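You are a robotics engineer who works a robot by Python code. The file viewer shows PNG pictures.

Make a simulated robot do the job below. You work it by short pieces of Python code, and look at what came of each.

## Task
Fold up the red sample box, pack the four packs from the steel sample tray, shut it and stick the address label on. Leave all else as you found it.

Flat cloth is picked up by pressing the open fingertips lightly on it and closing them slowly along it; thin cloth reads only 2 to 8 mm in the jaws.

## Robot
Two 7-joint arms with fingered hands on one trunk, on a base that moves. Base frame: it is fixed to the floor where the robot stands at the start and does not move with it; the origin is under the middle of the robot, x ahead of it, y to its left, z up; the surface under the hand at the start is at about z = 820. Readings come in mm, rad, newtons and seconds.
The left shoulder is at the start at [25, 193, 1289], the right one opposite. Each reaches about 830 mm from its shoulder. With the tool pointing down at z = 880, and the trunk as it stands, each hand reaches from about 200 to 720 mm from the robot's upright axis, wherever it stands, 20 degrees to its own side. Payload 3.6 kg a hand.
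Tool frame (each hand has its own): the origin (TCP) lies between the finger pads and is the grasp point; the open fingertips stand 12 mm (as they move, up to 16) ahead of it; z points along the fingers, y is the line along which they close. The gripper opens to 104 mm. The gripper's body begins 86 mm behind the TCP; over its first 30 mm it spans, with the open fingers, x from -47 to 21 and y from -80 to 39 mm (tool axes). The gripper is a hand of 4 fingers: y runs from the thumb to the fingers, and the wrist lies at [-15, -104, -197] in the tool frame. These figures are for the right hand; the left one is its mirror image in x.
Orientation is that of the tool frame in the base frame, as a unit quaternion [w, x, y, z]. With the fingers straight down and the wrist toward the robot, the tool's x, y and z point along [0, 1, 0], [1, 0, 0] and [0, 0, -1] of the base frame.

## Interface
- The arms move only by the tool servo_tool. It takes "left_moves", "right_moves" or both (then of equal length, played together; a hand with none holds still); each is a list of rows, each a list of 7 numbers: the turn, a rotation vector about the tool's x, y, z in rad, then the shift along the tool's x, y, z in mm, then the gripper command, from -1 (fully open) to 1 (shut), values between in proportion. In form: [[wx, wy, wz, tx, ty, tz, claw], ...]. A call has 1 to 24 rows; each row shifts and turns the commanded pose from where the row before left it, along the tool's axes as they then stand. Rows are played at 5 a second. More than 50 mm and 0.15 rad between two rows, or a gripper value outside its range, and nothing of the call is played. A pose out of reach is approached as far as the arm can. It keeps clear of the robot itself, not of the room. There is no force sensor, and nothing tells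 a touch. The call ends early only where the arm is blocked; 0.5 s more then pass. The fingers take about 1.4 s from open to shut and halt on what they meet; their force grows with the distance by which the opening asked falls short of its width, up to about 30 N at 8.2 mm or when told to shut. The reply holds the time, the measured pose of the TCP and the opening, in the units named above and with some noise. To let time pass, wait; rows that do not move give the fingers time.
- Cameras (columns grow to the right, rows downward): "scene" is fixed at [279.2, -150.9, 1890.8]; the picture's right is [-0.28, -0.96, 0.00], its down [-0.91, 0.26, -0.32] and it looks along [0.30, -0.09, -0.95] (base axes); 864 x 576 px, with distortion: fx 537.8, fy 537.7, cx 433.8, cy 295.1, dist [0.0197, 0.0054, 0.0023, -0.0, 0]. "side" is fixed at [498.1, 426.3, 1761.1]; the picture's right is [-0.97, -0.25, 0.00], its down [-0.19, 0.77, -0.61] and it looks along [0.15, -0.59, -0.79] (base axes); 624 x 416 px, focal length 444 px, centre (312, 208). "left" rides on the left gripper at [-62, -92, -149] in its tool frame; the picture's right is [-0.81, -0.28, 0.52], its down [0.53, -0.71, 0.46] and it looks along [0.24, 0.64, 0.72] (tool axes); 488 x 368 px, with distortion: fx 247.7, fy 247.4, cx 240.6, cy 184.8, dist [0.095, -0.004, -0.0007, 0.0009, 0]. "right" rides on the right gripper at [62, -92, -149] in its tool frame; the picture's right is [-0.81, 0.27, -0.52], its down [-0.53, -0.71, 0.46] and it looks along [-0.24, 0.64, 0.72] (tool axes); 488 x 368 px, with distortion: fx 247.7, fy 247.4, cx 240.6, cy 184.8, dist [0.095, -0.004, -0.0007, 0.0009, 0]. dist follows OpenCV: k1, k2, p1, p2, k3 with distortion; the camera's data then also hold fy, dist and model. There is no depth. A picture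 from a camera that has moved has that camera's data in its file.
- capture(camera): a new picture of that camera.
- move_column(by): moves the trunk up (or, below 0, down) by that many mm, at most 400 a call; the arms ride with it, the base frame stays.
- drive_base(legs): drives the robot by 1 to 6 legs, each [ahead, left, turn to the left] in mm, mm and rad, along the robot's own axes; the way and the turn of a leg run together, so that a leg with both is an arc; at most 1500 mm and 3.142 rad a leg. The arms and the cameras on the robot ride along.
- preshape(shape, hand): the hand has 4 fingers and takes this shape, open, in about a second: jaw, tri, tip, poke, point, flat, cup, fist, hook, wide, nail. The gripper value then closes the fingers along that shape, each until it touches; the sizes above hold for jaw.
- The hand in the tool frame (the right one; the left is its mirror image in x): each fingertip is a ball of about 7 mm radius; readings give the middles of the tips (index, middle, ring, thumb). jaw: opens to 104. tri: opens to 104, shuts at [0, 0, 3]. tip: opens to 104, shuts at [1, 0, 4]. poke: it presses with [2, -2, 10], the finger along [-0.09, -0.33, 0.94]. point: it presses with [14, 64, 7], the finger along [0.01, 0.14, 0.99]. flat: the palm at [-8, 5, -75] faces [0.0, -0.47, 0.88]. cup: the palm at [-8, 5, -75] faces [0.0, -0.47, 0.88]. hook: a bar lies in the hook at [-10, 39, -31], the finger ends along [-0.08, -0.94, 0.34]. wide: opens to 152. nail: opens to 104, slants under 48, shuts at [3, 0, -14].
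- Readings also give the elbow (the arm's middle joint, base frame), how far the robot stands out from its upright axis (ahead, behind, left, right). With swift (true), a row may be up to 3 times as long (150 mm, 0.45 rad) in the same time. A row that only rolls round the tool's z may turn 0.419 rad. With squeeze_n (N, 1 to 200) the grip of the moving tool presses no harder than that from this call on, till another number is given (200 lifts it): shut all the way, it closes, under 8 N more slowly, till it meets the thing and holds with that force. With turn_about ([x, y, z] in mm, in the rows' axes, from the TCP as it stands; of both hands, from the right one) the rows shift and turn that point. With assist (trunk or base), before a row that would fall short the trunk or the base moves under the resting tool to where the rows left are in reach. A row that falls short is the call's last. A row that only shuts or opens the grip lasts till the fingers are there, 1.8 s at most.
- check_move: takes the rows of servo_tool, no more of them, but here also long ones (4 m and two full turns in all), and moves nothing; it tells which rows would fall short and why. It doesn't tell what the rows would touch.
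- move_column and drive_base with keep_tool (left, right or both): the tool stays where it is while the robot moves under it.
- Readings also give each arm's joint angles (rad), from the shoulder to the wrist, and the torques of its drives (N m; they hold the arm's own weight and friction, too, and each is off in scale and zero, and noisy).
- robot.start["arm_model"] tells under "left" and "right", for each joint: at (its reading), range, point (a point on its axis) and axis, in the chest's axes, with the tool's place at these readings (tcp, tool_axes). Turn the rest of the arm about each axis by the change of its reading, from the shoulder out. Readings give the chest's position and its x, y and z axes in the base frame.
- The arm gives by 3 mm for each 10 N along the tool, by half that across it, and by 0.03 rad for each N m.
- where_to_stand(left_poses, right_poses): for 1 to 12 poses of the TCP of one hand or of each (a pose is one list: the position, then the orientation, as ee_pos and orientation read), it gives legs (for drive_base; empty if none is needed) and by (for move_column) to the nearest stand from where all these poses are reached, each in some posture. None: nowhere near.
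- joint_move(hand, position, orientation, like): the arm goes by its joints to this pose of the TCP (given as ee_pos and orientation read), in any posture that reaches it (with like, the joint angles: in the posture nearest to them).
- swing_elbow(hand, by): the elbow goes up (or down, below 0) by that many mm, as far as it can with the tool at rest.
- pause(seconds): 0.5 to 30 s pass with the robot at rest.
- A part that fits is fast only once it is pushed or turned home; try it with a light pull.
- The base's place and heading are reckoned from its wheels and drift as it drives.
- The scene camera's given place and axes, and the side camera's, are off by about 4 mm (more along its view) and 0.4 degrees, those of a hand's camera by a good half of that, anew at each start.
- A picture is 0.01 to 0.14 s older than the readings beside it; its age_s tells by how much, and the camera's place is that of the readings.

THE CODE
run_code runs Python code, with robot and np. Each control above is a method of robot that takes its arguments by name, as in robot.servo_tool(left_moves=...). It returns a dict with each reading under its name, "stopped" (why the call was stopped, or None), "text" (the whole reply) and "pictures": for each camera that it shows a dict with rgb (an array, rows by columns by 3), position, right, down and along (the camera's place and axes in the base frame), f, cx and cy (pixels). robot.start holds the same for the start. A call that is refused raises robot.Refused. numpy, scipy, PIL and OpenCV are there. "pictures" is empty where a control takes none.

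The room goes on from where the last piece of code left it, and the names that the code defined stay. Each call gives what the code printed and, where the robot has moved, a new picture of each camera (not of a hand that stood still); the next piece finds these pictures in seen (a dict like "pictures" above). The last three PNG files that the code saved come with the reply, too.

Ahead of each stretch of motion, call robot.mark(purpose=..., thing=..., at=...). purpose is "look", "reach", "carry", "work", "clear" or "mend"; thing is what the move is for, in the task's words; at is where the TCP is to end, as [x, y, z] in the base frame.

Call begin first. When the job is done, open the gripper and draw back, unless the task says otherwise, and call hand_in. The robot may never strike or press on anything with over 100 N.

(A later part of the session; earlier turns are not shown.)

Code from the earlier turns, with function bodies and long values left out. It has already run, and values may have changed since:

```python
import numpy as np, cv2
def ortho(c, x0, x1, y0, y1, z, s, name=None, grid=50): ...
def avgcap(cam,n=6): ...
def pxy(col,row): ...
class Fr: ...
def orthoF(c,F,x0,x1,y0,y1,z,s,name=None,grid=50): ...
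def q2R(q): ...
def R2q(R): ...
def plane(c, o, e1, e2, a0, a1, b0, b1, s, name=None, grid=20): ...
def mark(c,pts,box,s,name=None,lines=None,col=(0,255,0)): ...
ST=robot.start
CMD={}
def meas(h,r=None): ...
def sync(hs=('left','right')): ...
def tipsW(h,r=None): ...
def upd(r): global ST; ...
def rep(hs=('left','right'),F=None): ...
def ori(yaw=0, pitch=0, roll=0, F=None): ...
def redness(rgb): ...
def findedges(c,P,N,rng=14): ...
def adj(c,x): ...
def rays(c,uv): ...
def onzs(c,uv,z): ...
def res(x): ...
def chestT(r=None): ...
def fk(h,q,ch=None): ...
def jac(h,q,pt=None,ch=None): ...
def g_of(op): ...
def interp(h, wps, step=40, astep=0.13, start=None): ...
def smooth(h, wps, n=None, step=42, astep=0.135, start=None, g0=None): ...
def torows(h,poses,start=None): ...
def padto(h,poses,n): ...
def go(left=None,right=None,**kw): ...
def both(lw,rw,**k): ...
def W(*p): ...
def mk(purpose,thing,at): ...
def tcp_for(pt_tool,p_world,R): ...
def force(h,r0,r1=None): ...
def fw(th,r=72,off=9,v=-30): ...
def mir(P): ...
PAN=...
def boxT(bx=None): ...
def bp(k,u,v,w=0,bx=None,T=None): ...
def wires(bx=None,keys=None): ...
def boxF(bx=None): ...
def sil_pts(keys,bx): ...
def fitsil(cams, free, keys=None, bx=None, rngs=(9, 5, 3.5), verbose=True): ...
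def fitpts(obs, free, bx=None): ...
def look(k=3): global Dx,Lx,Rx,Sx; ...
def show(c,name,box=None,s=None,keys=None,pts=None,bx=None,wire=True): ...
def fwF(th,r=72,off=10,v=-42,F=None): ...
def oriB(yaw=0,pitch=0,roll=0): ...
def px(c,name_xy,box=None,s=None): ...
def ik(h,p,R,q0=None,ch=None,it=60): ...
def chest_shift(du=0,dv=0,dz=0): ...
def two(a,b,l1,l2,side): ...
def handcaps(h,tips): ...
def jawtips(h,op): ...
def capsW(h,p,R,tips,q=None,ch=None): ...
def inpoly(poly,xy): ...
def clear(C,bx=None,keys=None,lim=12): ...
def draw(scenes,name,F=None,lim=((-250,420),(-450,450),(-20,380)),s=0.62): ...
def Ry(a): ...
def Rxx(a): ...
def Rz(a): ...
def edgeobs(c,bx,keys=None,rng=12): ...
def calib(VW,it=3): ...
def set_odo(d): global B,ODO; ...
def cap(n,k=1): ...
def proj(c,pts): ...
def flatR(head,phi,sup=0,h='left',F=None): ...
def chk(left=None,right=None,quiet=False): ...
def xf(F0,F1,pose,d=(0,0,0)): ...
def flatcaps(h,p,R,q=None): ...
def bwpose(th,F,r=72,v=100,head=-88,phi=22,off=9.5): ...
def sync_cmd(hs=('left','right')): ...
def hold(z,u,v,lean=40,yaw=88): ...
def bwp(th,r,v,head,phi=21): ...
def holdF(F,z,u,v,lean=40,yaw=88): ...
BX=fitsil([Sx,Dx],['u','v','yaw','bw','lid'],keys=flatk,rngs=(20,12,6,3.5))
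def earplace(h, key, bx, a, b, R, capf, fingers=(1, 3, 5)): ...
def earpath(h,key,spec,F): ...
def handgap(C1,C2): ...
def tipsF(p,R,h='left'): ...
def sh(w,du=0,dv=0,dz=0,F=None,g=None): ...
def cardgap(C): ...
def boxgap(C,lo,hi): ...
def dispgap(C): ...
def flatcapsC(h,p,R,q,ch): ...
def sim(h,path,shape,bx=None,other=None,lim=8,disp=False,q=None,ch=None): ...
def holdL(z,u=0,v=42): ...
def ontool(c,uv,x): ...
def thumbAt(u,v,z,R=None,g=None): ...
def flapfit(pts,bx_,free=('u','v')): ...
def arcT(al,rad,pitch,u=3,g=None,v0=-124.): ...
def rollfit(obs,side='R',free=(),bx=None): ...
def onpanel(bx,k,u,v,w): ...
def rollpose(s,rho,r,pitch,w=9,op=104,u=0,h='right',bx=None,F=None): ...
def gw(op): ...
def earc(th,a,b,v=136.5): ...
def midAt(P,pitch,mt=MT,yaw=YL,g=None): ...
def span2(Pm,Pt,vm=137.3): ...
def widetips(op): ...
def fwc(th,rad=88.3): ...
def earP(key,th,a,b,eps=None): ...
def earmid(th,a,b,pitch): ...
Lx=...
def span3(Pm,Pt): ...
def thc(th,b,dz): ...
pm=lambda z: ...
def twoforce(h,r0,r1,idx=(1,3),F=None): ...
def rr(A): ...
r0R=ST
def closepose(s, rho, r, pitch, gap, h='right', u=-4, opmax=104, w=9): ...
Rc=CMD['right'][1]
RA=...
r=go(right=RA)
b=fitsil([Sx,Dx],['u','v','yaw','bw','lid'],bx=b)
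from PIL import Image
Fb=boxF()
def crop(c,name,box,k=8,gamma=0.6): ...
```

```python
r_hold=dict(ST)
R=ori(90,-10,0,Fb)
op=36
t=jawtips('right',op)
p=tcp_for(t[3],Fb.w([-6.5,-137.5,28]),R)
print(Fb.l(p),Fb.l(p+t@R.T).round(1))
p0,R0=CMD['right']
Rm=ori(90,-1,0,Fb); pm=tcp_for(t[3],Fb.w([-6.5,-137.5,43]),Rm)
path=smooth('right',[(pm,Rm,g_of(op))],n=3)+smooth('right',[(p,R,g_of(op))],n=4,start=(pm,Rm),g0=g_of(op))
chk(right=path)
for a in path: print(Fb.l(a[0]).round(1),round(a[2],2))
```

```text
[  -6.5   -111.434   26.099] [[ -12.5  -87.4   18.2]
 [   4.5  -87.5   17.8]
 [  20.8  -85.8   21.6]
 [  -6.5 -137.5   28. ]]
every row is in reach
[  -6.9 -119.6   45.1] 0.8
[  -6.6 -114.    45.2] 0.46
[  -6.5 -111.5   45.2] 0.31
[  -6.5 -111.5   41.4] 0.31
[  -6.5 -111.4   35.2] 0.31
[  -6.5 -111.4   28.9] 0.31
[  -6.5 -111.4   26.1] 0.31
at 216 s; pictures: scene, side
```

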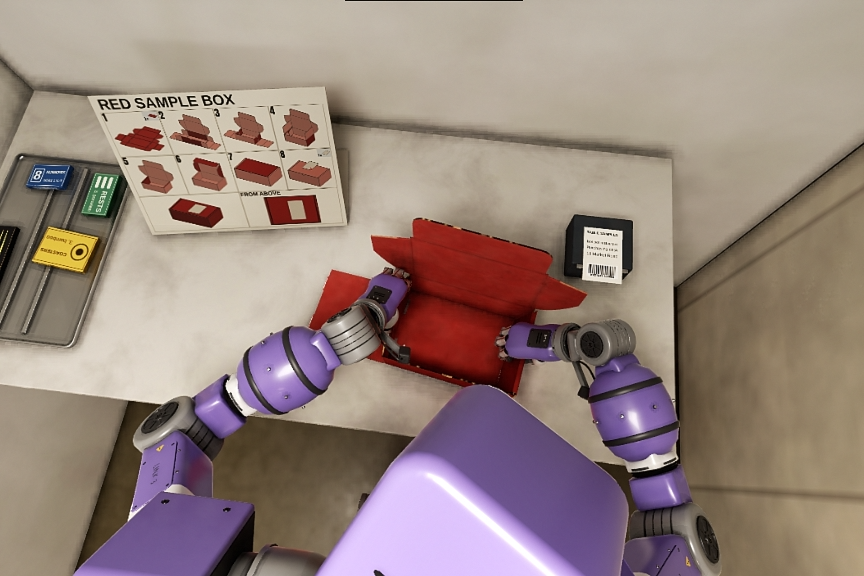

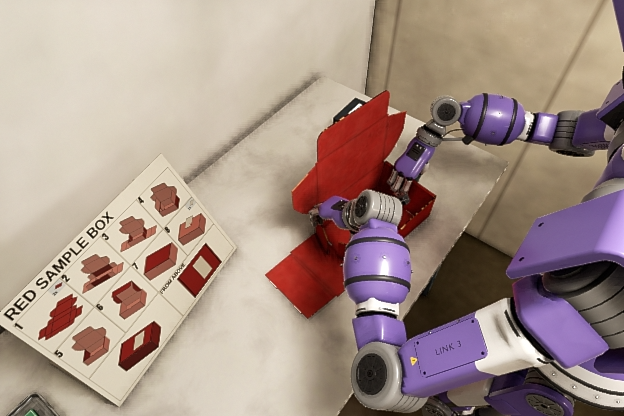

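```python
mk('work','right inner wall of the red sample box',p)
g=g_of(op)
path=[(Fb.w([-6.5,-123,45.5]),ori(90,0,0,Fb),g),(Fb.w([-6.5,-117,45.5]),ori(90,-1,0,Fb),g),(Fb.w([-6.5,-112.5,43]),ori(90,-3,0,Fb),g),(Fb.w([-6.5,-111.8,36]),ori(90,-6,0,Fb),g),(Fb.w([-6.5,-111.5,29]),ori(90,-9,0,Fb),g),(p,R,g)]
r=go(right=path)
rep(['left','right'],Fb); print(force('right',r_hold),force('left',r_hold))
look()
crop(Rx,'r.png',(60,60,420,368),3)
crop(Sx,'s.png',(470,290,560,410),9)
crop(Dx,'d.png',(370,150,450,240),12)
```

```text
left tcp [  4.5 127.7  93. ] err [ 1.  -0.4  6.2] rot [-0.  -0.4  0.1] open 85.2 wide
   tips [[54.6, 119.3, 89.3], [53.1, 138.3, 89.4], [56.6, 153.9, 94.3], [-45.4, 129.6, 88.8]] tool [[-6.4, 50.3, 4.6], [12.5, 48.0, 4.5], [28.3, 51.0, -0.4], [-0.2, -50.0, 3.3]]
   q [0.675, 0.559, -0.911, 1.943, 0.279, -1.307, 0.805] tau [7.09, 2.2, 1.98, 3.01, 0.57, -0.34, 0.03] elb [-310.  347.  249.]
right tcp [  -5.2 -112.9   26.7] err [ 1.3 -1.5  0.6] rot [-0.1 -0.1 -0.1] open 38.0 jaw
   tips [[-10.1, -86.0, 18.3], [5.1, -87.4, 18.0], [23.4, -88.3, 20.7], [-6.1, -139.9, 28.9]] tool [[5.0, 28.0, 3.5], [-10.2, 26.7, 4.1], [-28.5, 25.3, 1.6], [0.9, -26.9, 2.6]]
   q [0.552, 0.609, -0.595, 1.628, 1.077, -1.333, -0.932] tau [11.35, 6.04, 4.87, 4.74, 0.4, 0.14, -0.06] elb [-227. -347.  244.]
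t 217.5 base [146.8, -53.0, -0.41] chest [140.8, -48.8, 1306.4] [0.9027, -0.3959, -0.1688]
[ 0.7 -3.4 -4.4] [ 0.5 -0.1 -0.1]
at 218 s; pictures: scene, right, side, r.png, s.png, d.png
```

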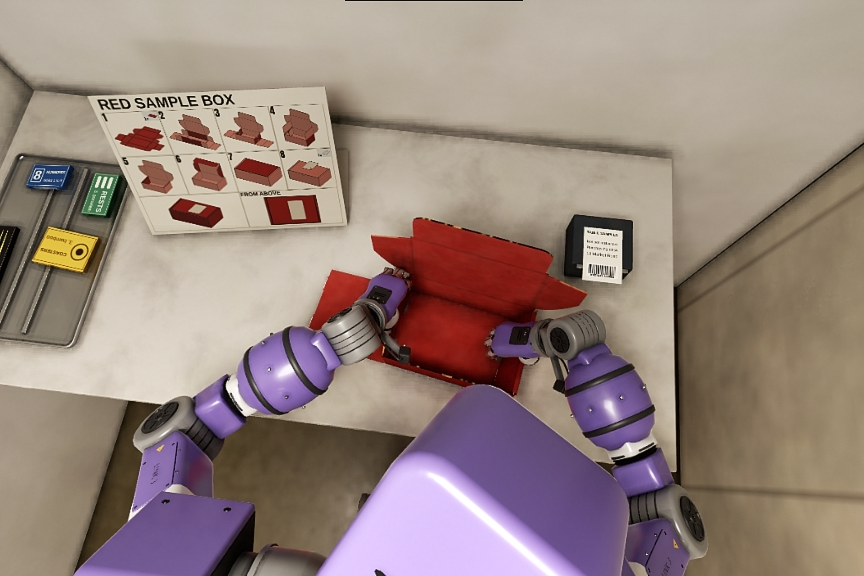

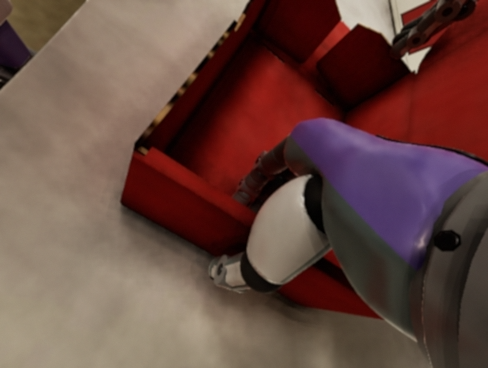

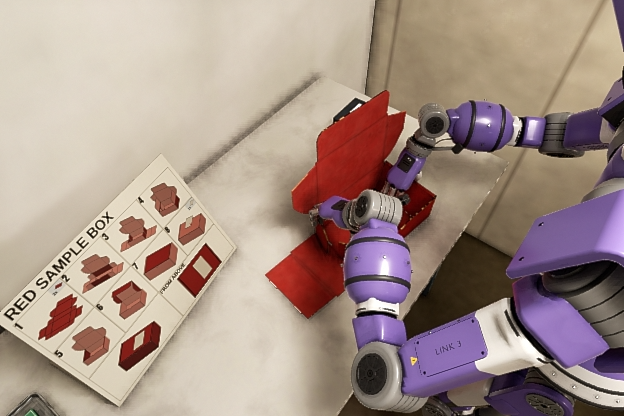

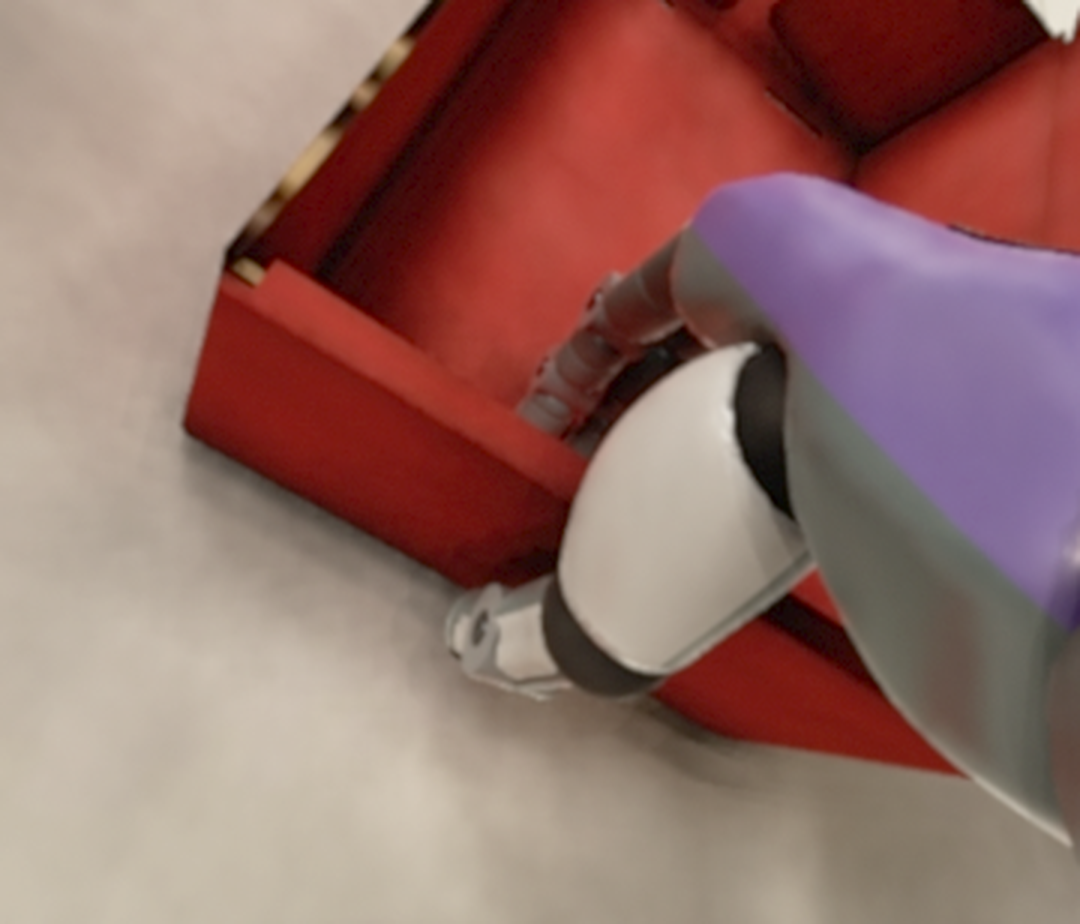

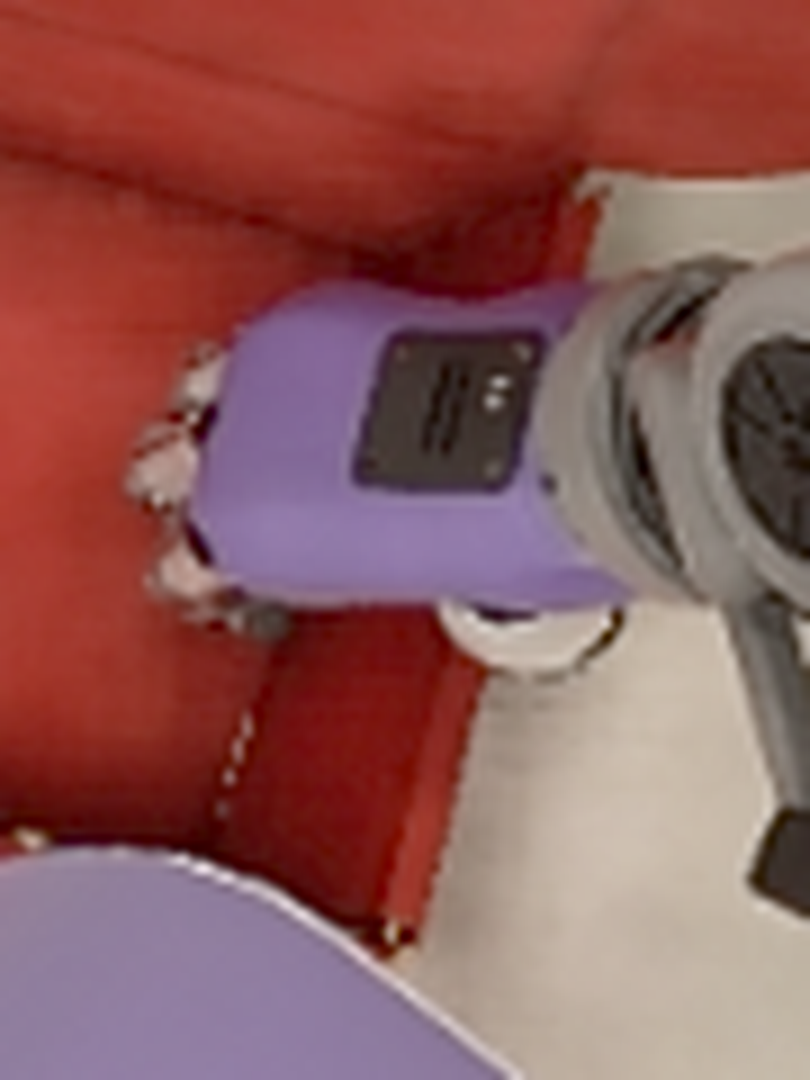

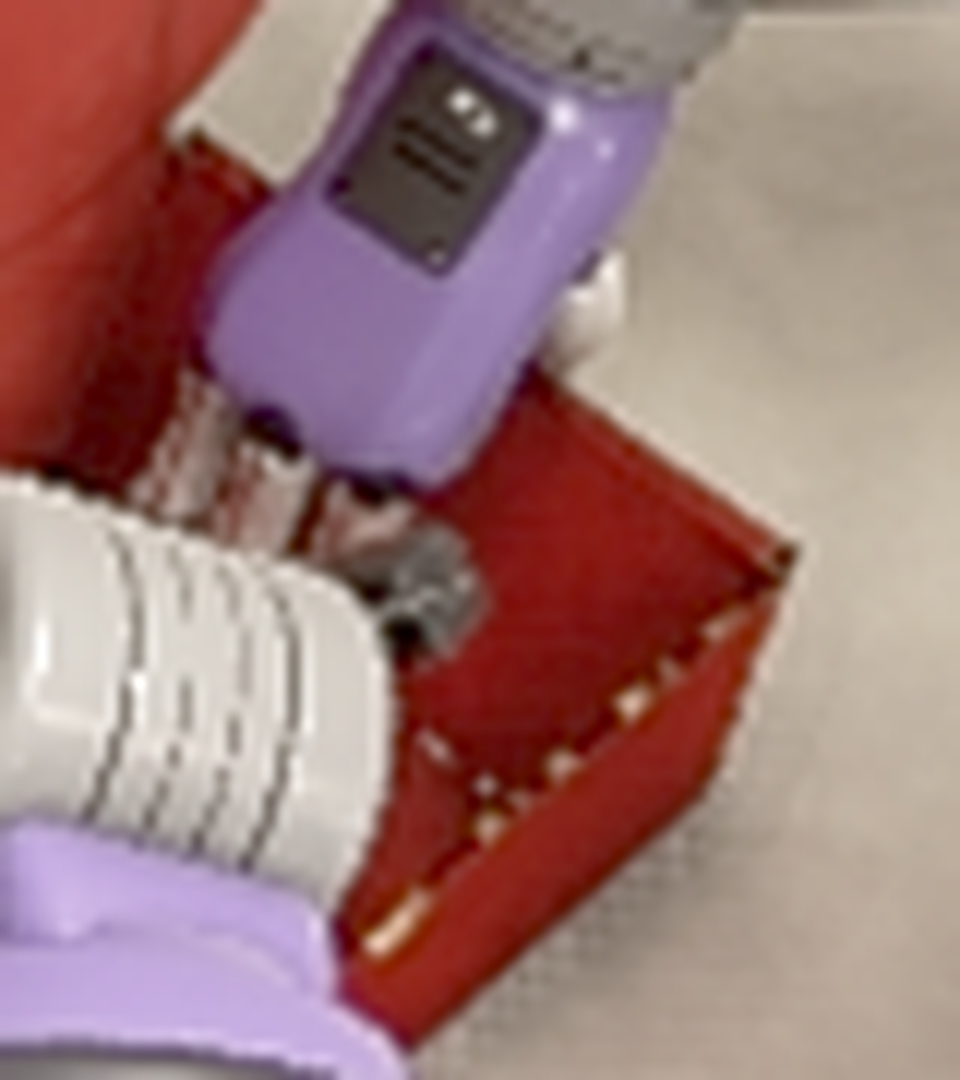

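```python
r_low=dict(ST)
mk('work','right inner wall of the red sample box',Fb.w([-6.5,-122,26.5]))
path=[(Fb.w([-6.5,-114.5,26.2]),ori(90,-10,0,Fb),g_of(24)),(Fb.w([-6.5,-118,26.5]),ori(90,-9.5,0,Fb),g_of(10)),(Fb.w([-6.5,-120.5,26.8]),ori(90,-9,0,Fb),1),(Fb.w([-6.5,-122,27]),ori(90,-8.5,0,Fb),1),(Fb.w([-6.5,-122,27]),ori(90,-8.5,0,Fb),1)]
r=go(right=path)
print(r['text'])
rep(['left','right'],Fb); print(force('right',r_low),force('left',r_low))
look()
crop(Rx,'r.png',(60,60,420,368),3)
crop(Sx,'s.png',(470,290,560,410),9)
crop(Dx,'d.png',(370,150,450,240),12)
```

```text
time: 219.0
left_ee_pos: [579.2, -160.9, 912.8]
left_orientation: [0.007, 0.887, 0.462, 0.004]
left_opening: 86.0
left_shape: wide
left_fingertips: [[-6.4, 50.3, 4.6], [10.8, 48.9, 4.1], [28.3, 51.0, -0.4], [-0.1, -50.8, 3.2]]
left_joint angles: [0.675, 0.559, -0.911, 1.943, 0.279, -1.306, 0.805]
left_joint torques: [7.19, 3.03, 1.86, 3.44, 0.48, -0.38, 0.05]
left_elbow: [432.5, 193.3, 1069.3]
right_ee_pos: [436.0, -364.7, 846.7]
right_orientation: [-0.021, 0.277, 0.958, -0.069]
right_opening: 28.7
right_shape: jaw
right_fingertips: [[5.7, 22.0, 3.9], [-11.3, 22.1, 2.5], [-27.1, 21.0, -0.6], [0.8, -17.2, 1.7]]
right_joint angles: [0.534, 0.632, -0.569, 1.621, 1.127, -1.321, -0.979]
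right_joint torques: [11.35, 7.39, 5.17, 4.03, 0.15, -0.01, -0.08]
right_elbow: [122.6, -440.7, 1069.0]
right joints allow a turn about the tool's z of: [2.094, -2.618]
trunk travel left (down, up): [-525.0, 11.0]
robot x, y, heading: [146.8, -53.0, -0.41]
stands out: [515.0, 260.0, 412.0, 442.0]
chest position: [140.9, -48.7, 1306.5]
chest axes: [[0.9026, -0.3959, -0.1688], [0.4017, 0.9158, -0.0002], [0.1547, -0.0677, 0.9856]]
left tcp [  4.6 127.7  92.8] err [ 1.  -0.5  6. ] rot [ 0.  -0.3  0.1] open 86.0 wide
   tips [[54.7, 119.2, 89.0], [54.0, 136.5, 89.5], [56.7, 153.9, 94.0], [-46.1, 129.6, 88.8]] tool [[-6.4, 50.3, 4.6], [10.8, 48.9, 4.1], [28.3, 51.0, -0.4], [-0.1, -50.8, 3.2]]
   q [0.675, 0.559, -0.911, 1.943, 0.279, -1.306, 0.805] tau [7.19, 3.03, 1.86, 3.44, 0.48, -0.38, 0.05] elb [-310.  347.  249.]
right tcp [  -6.1 -121.2   26.7] err [ 0.4  0.8 -0.3] rot [0.2 0.1 0.4] open 28.7 jaw
   tips [[-11.9, -100.0, 19.7], [5.1, -99.6, 21.0], [20.9, -100.1, 24.2], [-6.7, -138.5, 27.5]] tool [[5.7, 22.0, 3.9], [-11.3, 22.1, 2.5], [-27.1, 21.0, -0.6], [0.8, -17.2, 1.7]]
   q [0.534, 0.632, -0.569, 1.621, 1.127, -1.321, -0.979] tau [11.35, 7.39, 5.17, 4.03, 0.15, -0.01, -0.08] elb [-229. -354.  249.]
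t 219.0 base [146.8, -53.0, -0.41] chest [140.9, -48.7, 1306.5] [0.9026, -0.3959, -0.1688]
[ 0.1  1.8 -0.3] [ 0.3 -0.6 -0.8]
at 220 s; pictures: scene, right, side, r.png, s.png, d.png
```

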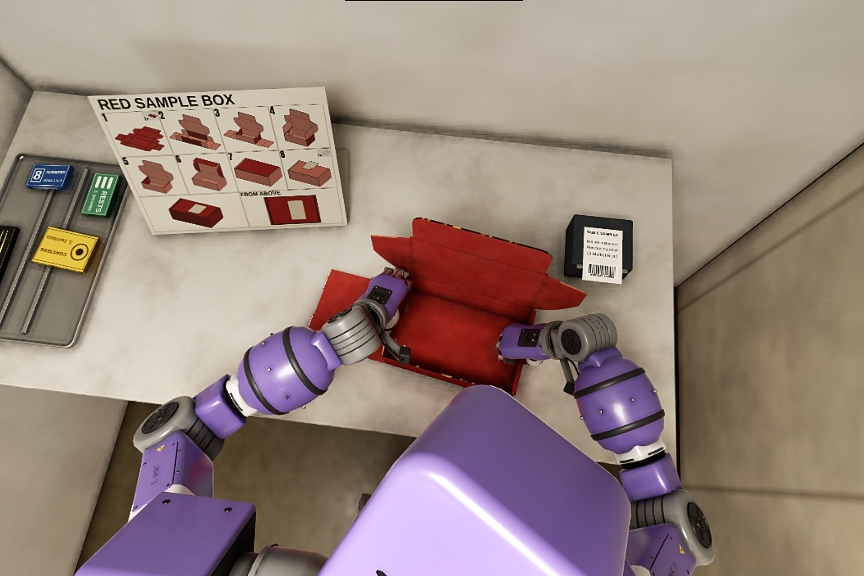

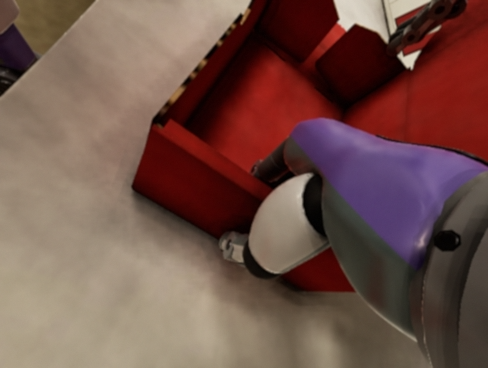

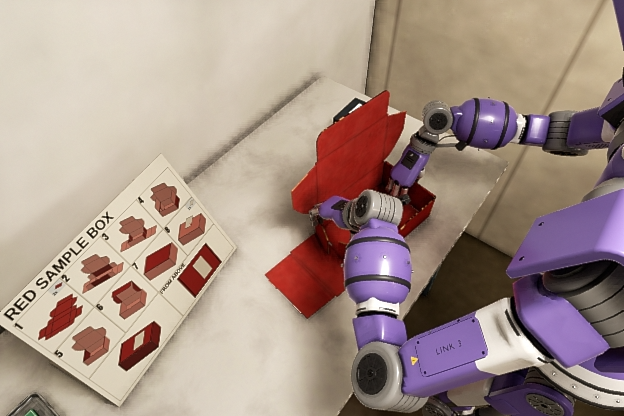

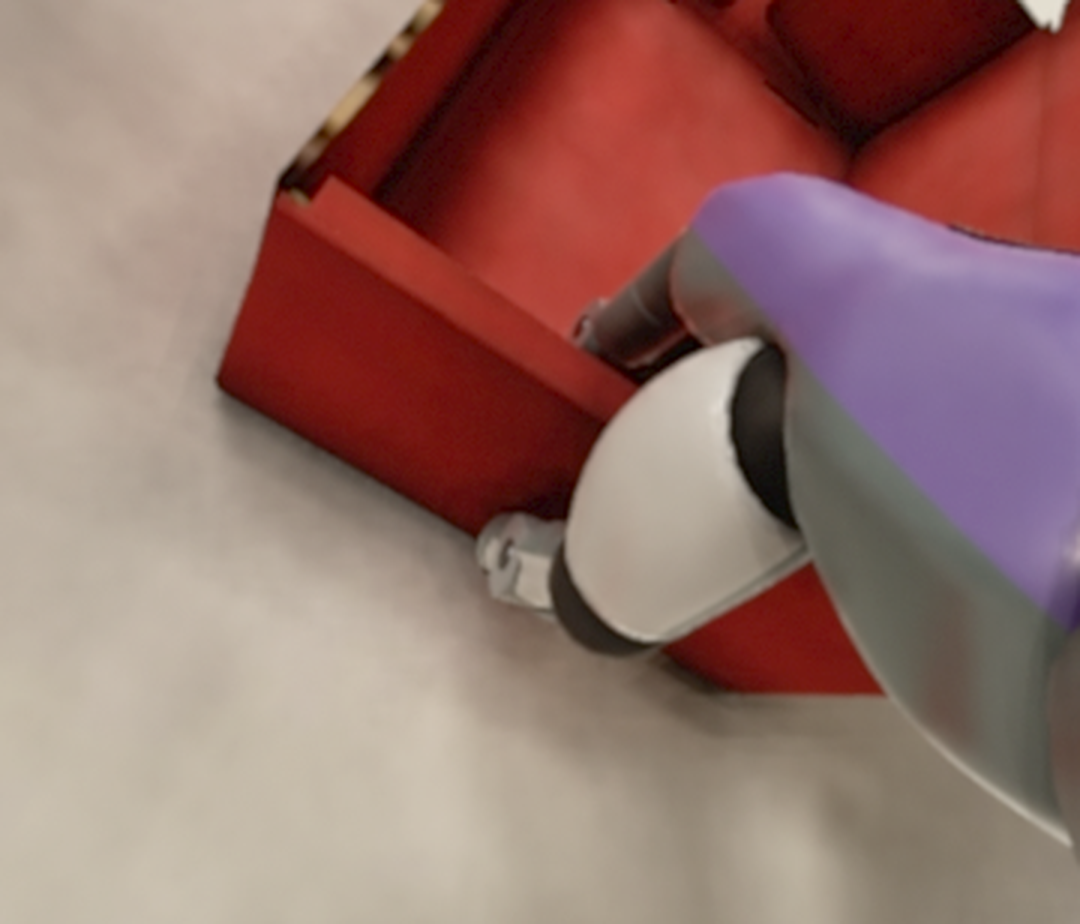

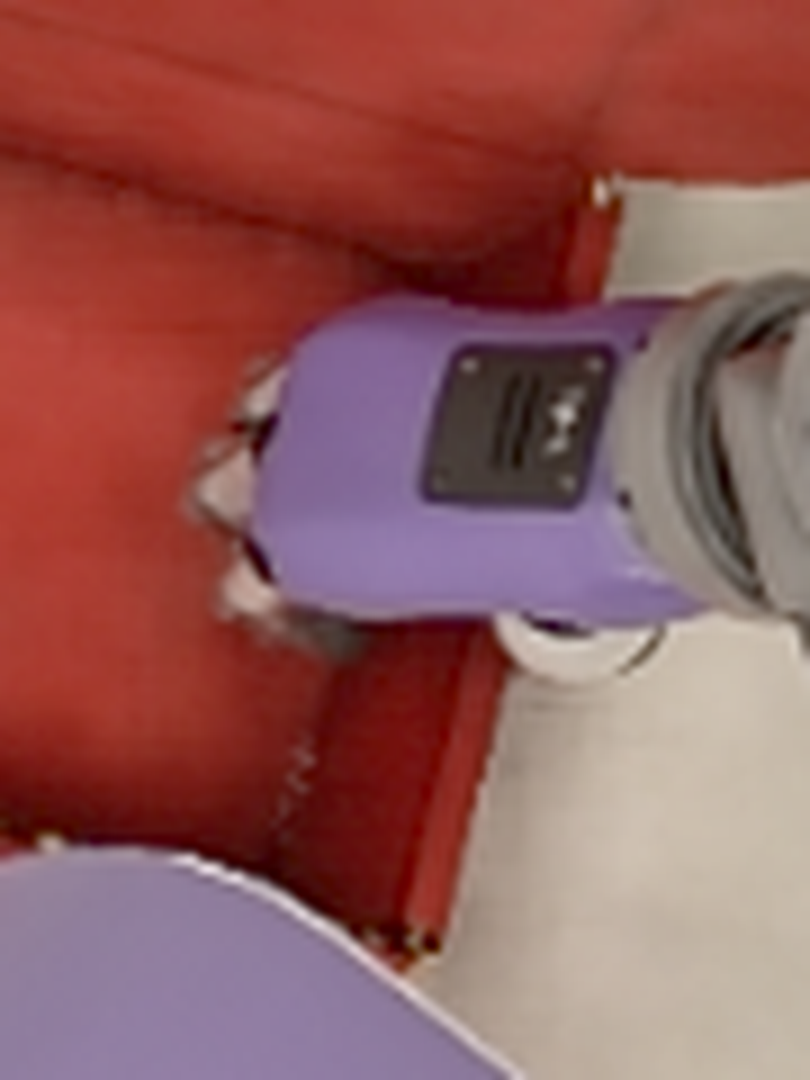

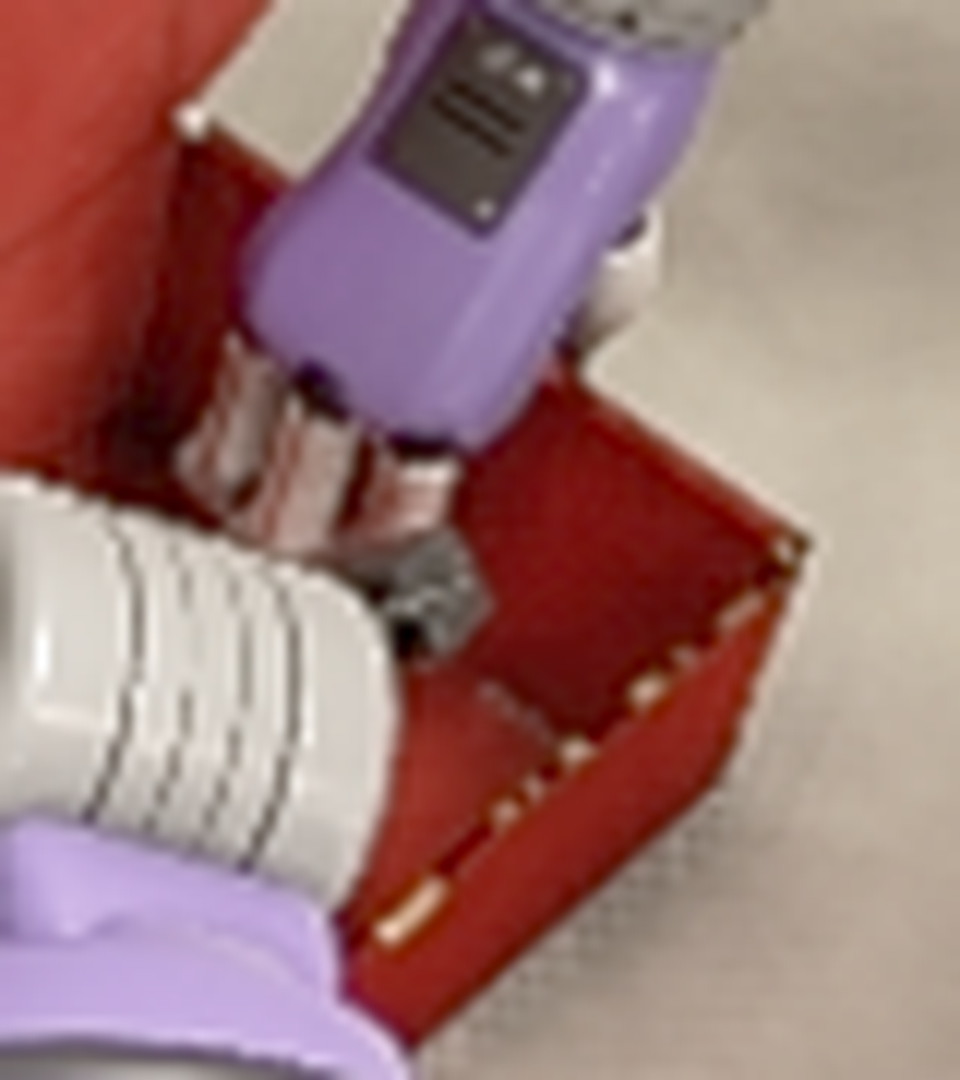

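```python
r=upd(robot.servo_tool(right_moves=[[0,0,0,0,0,0,1]]*6,squeeze_n=60))
print(r['text'].split('\n')[0],r['stopped'])
rep(['right'],Fb); print(force('right',r_low),force('left',r_low))
look()
crop(Lx,'l.png',(0,0,488,368),2)
crop(Sx,'s.png',(470,290,560,410),9)
```

```text
time: 221.6 None
right tcp [  -6.8 -124.4   26.5] err [-0.3 -2.4 -0.5] rot [-0.1  0.1  0. ] open 10.0 jaw
   tips [[-15.0, -115.3, 21.6], [4.7, -114.4, 21.6], [20.7, -113.6, 26.1], [-7.1, -132.6, 27.1]] tool [[8.2, 9.8, 3.5], [-11.5, 10.6, 3.3], [-27.5, 10.7, -1.3], [0.3, -8.2, 0.6]]
   q [0.534, 0.634, -0.567, 1.618, 1.127, -1.321, -0.981] tau [11.14, 3.46, 4.01, 5.68, 1.0, 0.38, 0.1] elb [-236. -352.  245.]
t 221.6 base [146.8, -53.0, -0.41] chest [140.6, -49.2, 1306.5] [0.9027, -0.3959, -0.1688]
[ 0.2 -3.7  0.8] [-1.4  0.3  2.1]
at 222 s; pictures: scene, right, side, l.png, s.png
```

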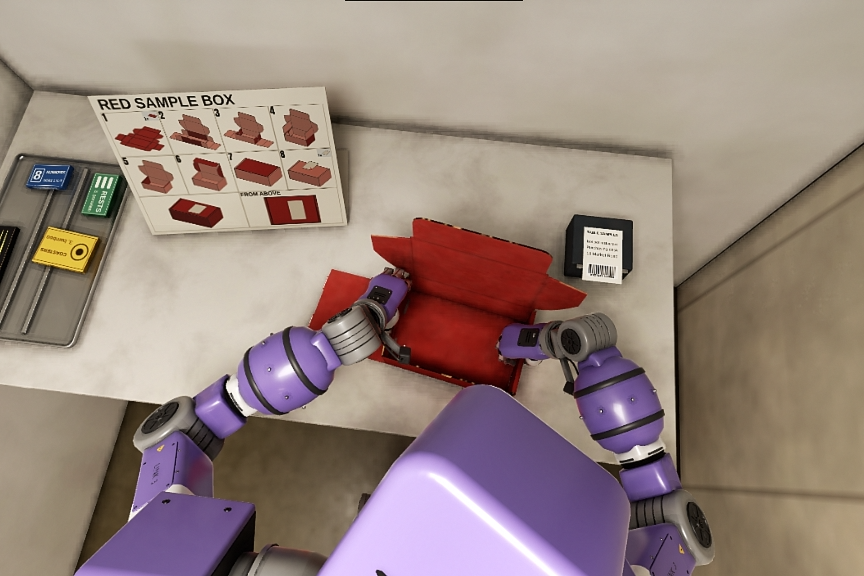

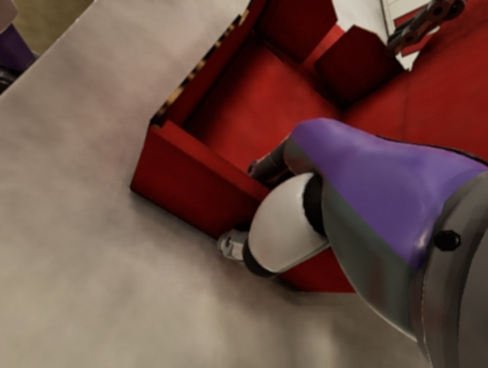

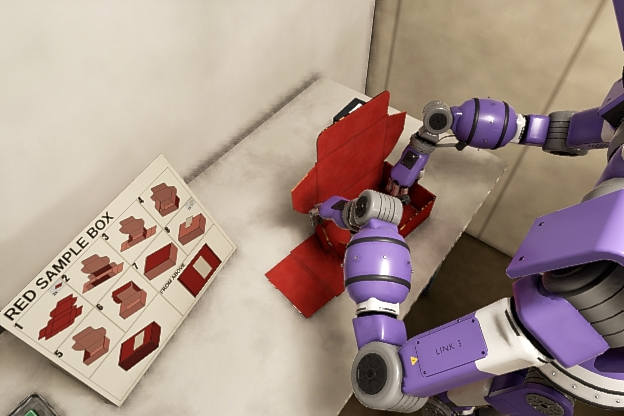

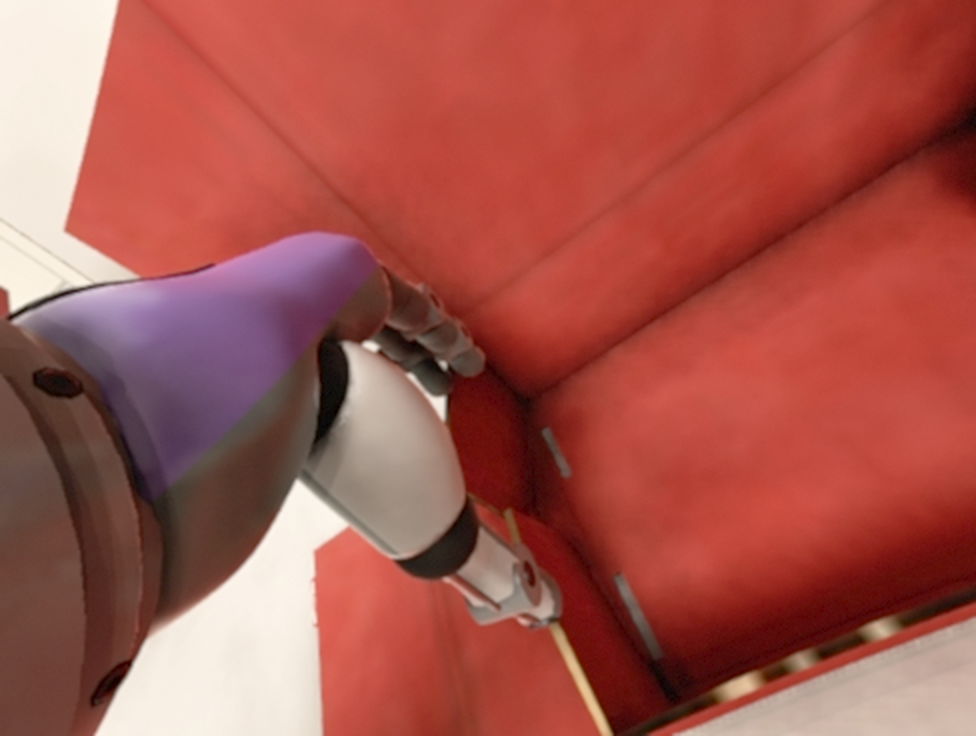

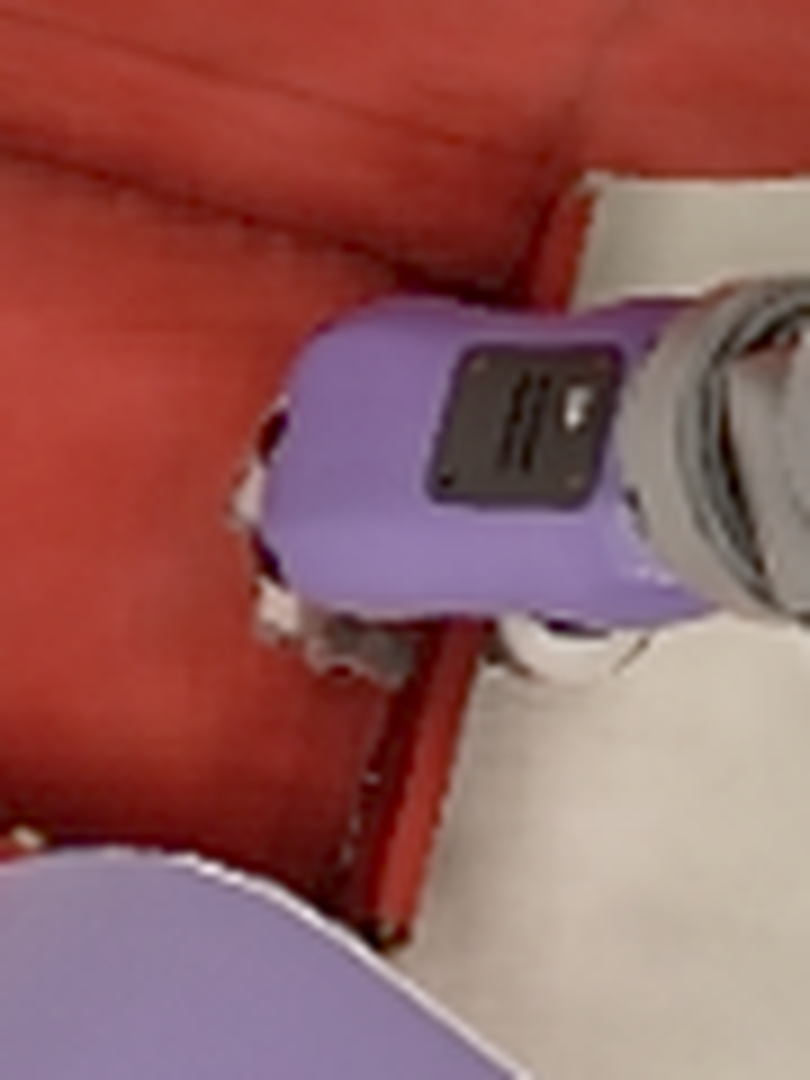

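```python
crop(Rx,'r.png',(110,90,290,240),6)
crop(Dx,'d.png',(370,150,450,240),12)
BX.update(sR=90,tR=90,iR=90)
show(Rx,'r2.png',(110,90,290,240),keys=['sR','tR','iR','fw'])
```

```text
at 222 s; pictures: r.png, d.png, r2.png
```

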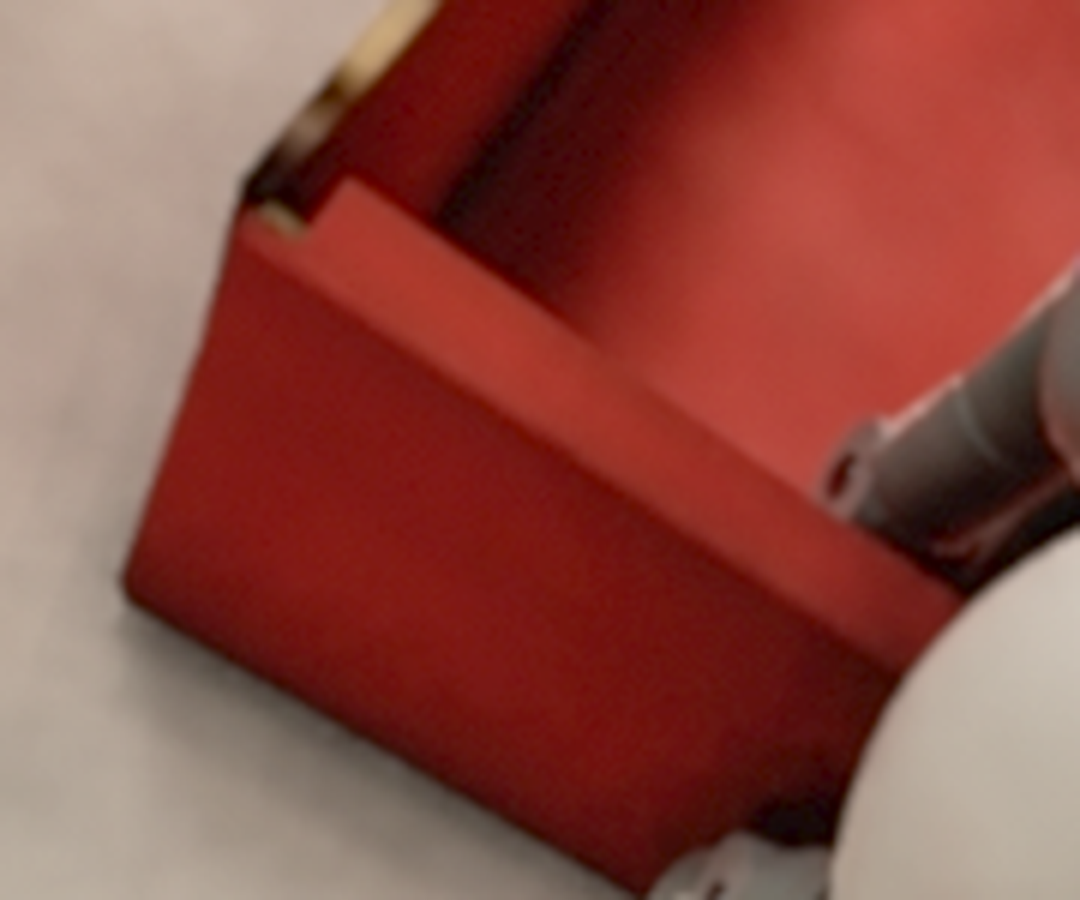

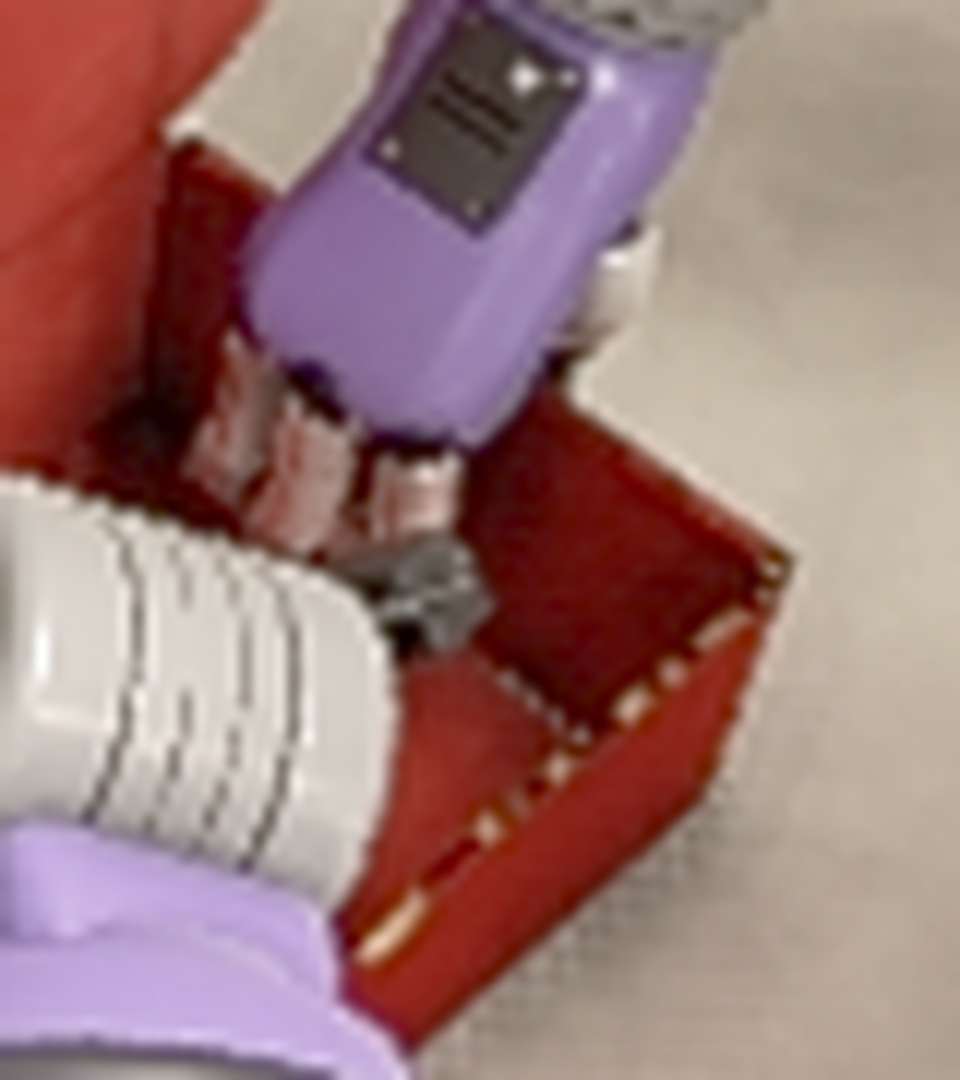

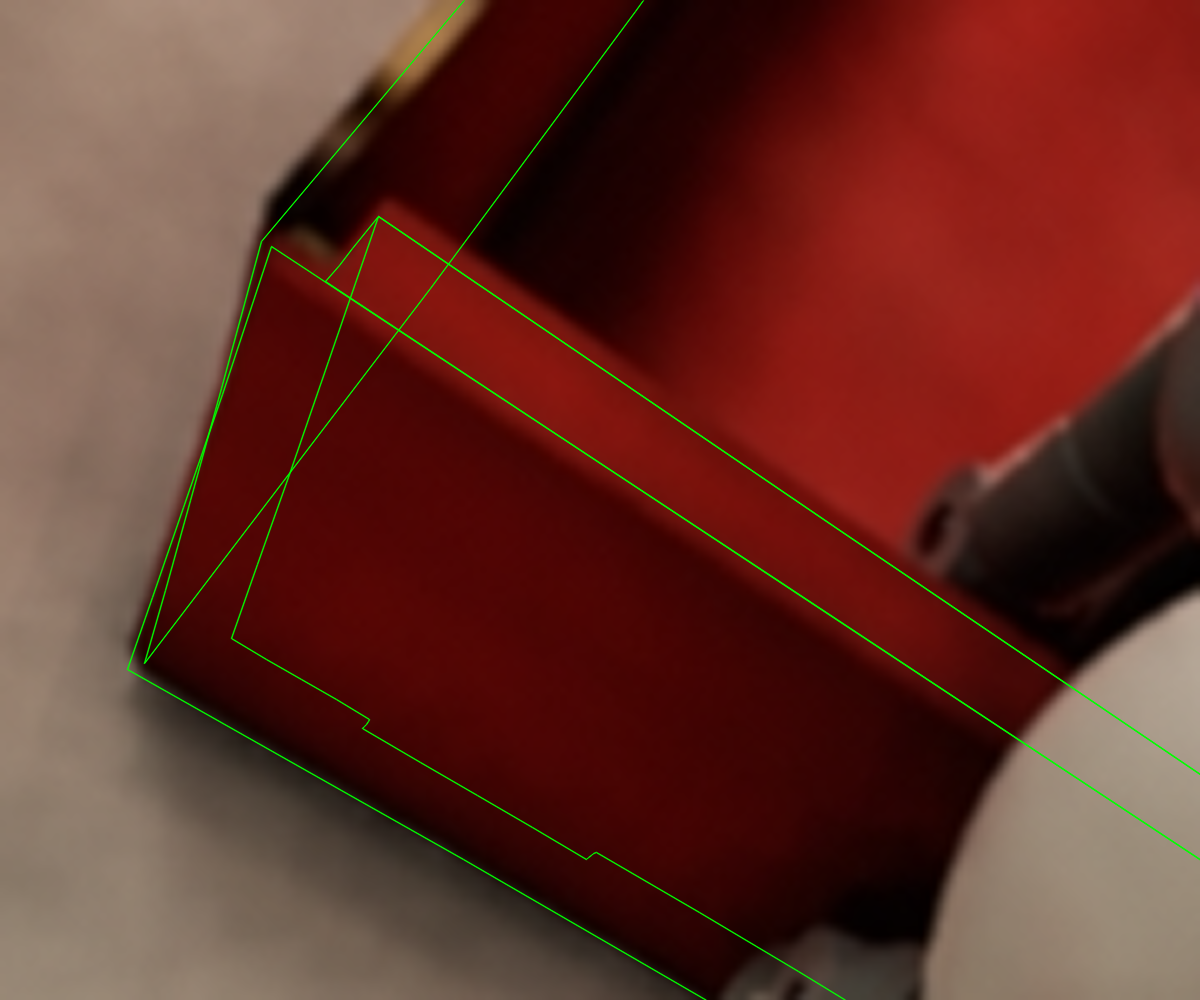

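```python
r_p=dict(ST)
mk('work','right inner wall of the red sample box',Fb.w([-6.5,-124.5,20]))
path=[(Fb.w([-6.5,-124,25]),ori(90,-9,0,Fb),1),(Fb.w([-6.5,-124.5,22]),ori(90,-9.5,0,Fb),1),(Fb.w([-6.5,-124.5,19.5]),ori(90,-10,0,Fb),1),(Fb.w([-6.5,-124.5,19.5]),ori(90,-10,0,Fb),1)]
r=go(right=path)
rep(['left','right'],Fb); print(force('right',r_p),force('left',r_p))
look()
crop(Rx,'r.png',(110,90,290,240),6)
crop(Dx,'d.png',(370,150,450,240),12)
crop(Sx,'s.png',(470,290,560,410),9)
```

```text
left tcp [  4.1 127.7  93. ] err [ 0.5 -0.4  6.2] rot [-0.  -0.4  0.1] open 85.7 wide
   tips [[54.2, 119.3, 89.3], [53.7, 137.9, 89.7], [56.2, 153.9, 94.3], [-46.1, 130.7, 90.3]] tool [[-6.4, 50.3, 4.6], [12.2, 49.1, 4.2], [28.3, 51.0, -0.4], [1.0, -50.3, 1.8]]
   q [0.675, 0.557, -0.911, 1.941, 0.279, -1.306, 0.805] tau [6.94, 2.22, 1.63, 3.05, 0.61, -0.51, 0.01] elb [-308.  346.  251.]
right tcp [  -5.5 -124.9   26.3] err [ 1.  -0.4  6.8] rot [ 0.4 -0.4 -0.1] open 10.5 jaw
   tips [[-12.8, -115.1, 22.8], [5.8, -113.5, 22.8], [22.0, -114.1, 26.0], [-5.8, -133.1, 27.1]] tool [[7.4, 10.2, 1.8], [-11.2, 11.8, 1.6], [-27.5, 10.7, -1.3], [0.3, -8.2, 0.6]]
   q [0.538, 0.632, -0.578, 1.62, 1.105, -1.321, -0.967] tau [6.14, 5.11, 1.0, 2.31, -0.19, 0.01, -0.04] elb [-231. -352.  249.]
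t 222.5 base [146.8, -53.0, -0.41] chest [139.7, -48.6, 1307.1] [0.9029, -0.3961, -0.1671]
[-0.7  1.5 13.7] [ 2.2 -0.8 -2.3]
at 223 s; pictures: scene, side, r.png, d.png, s.png
```

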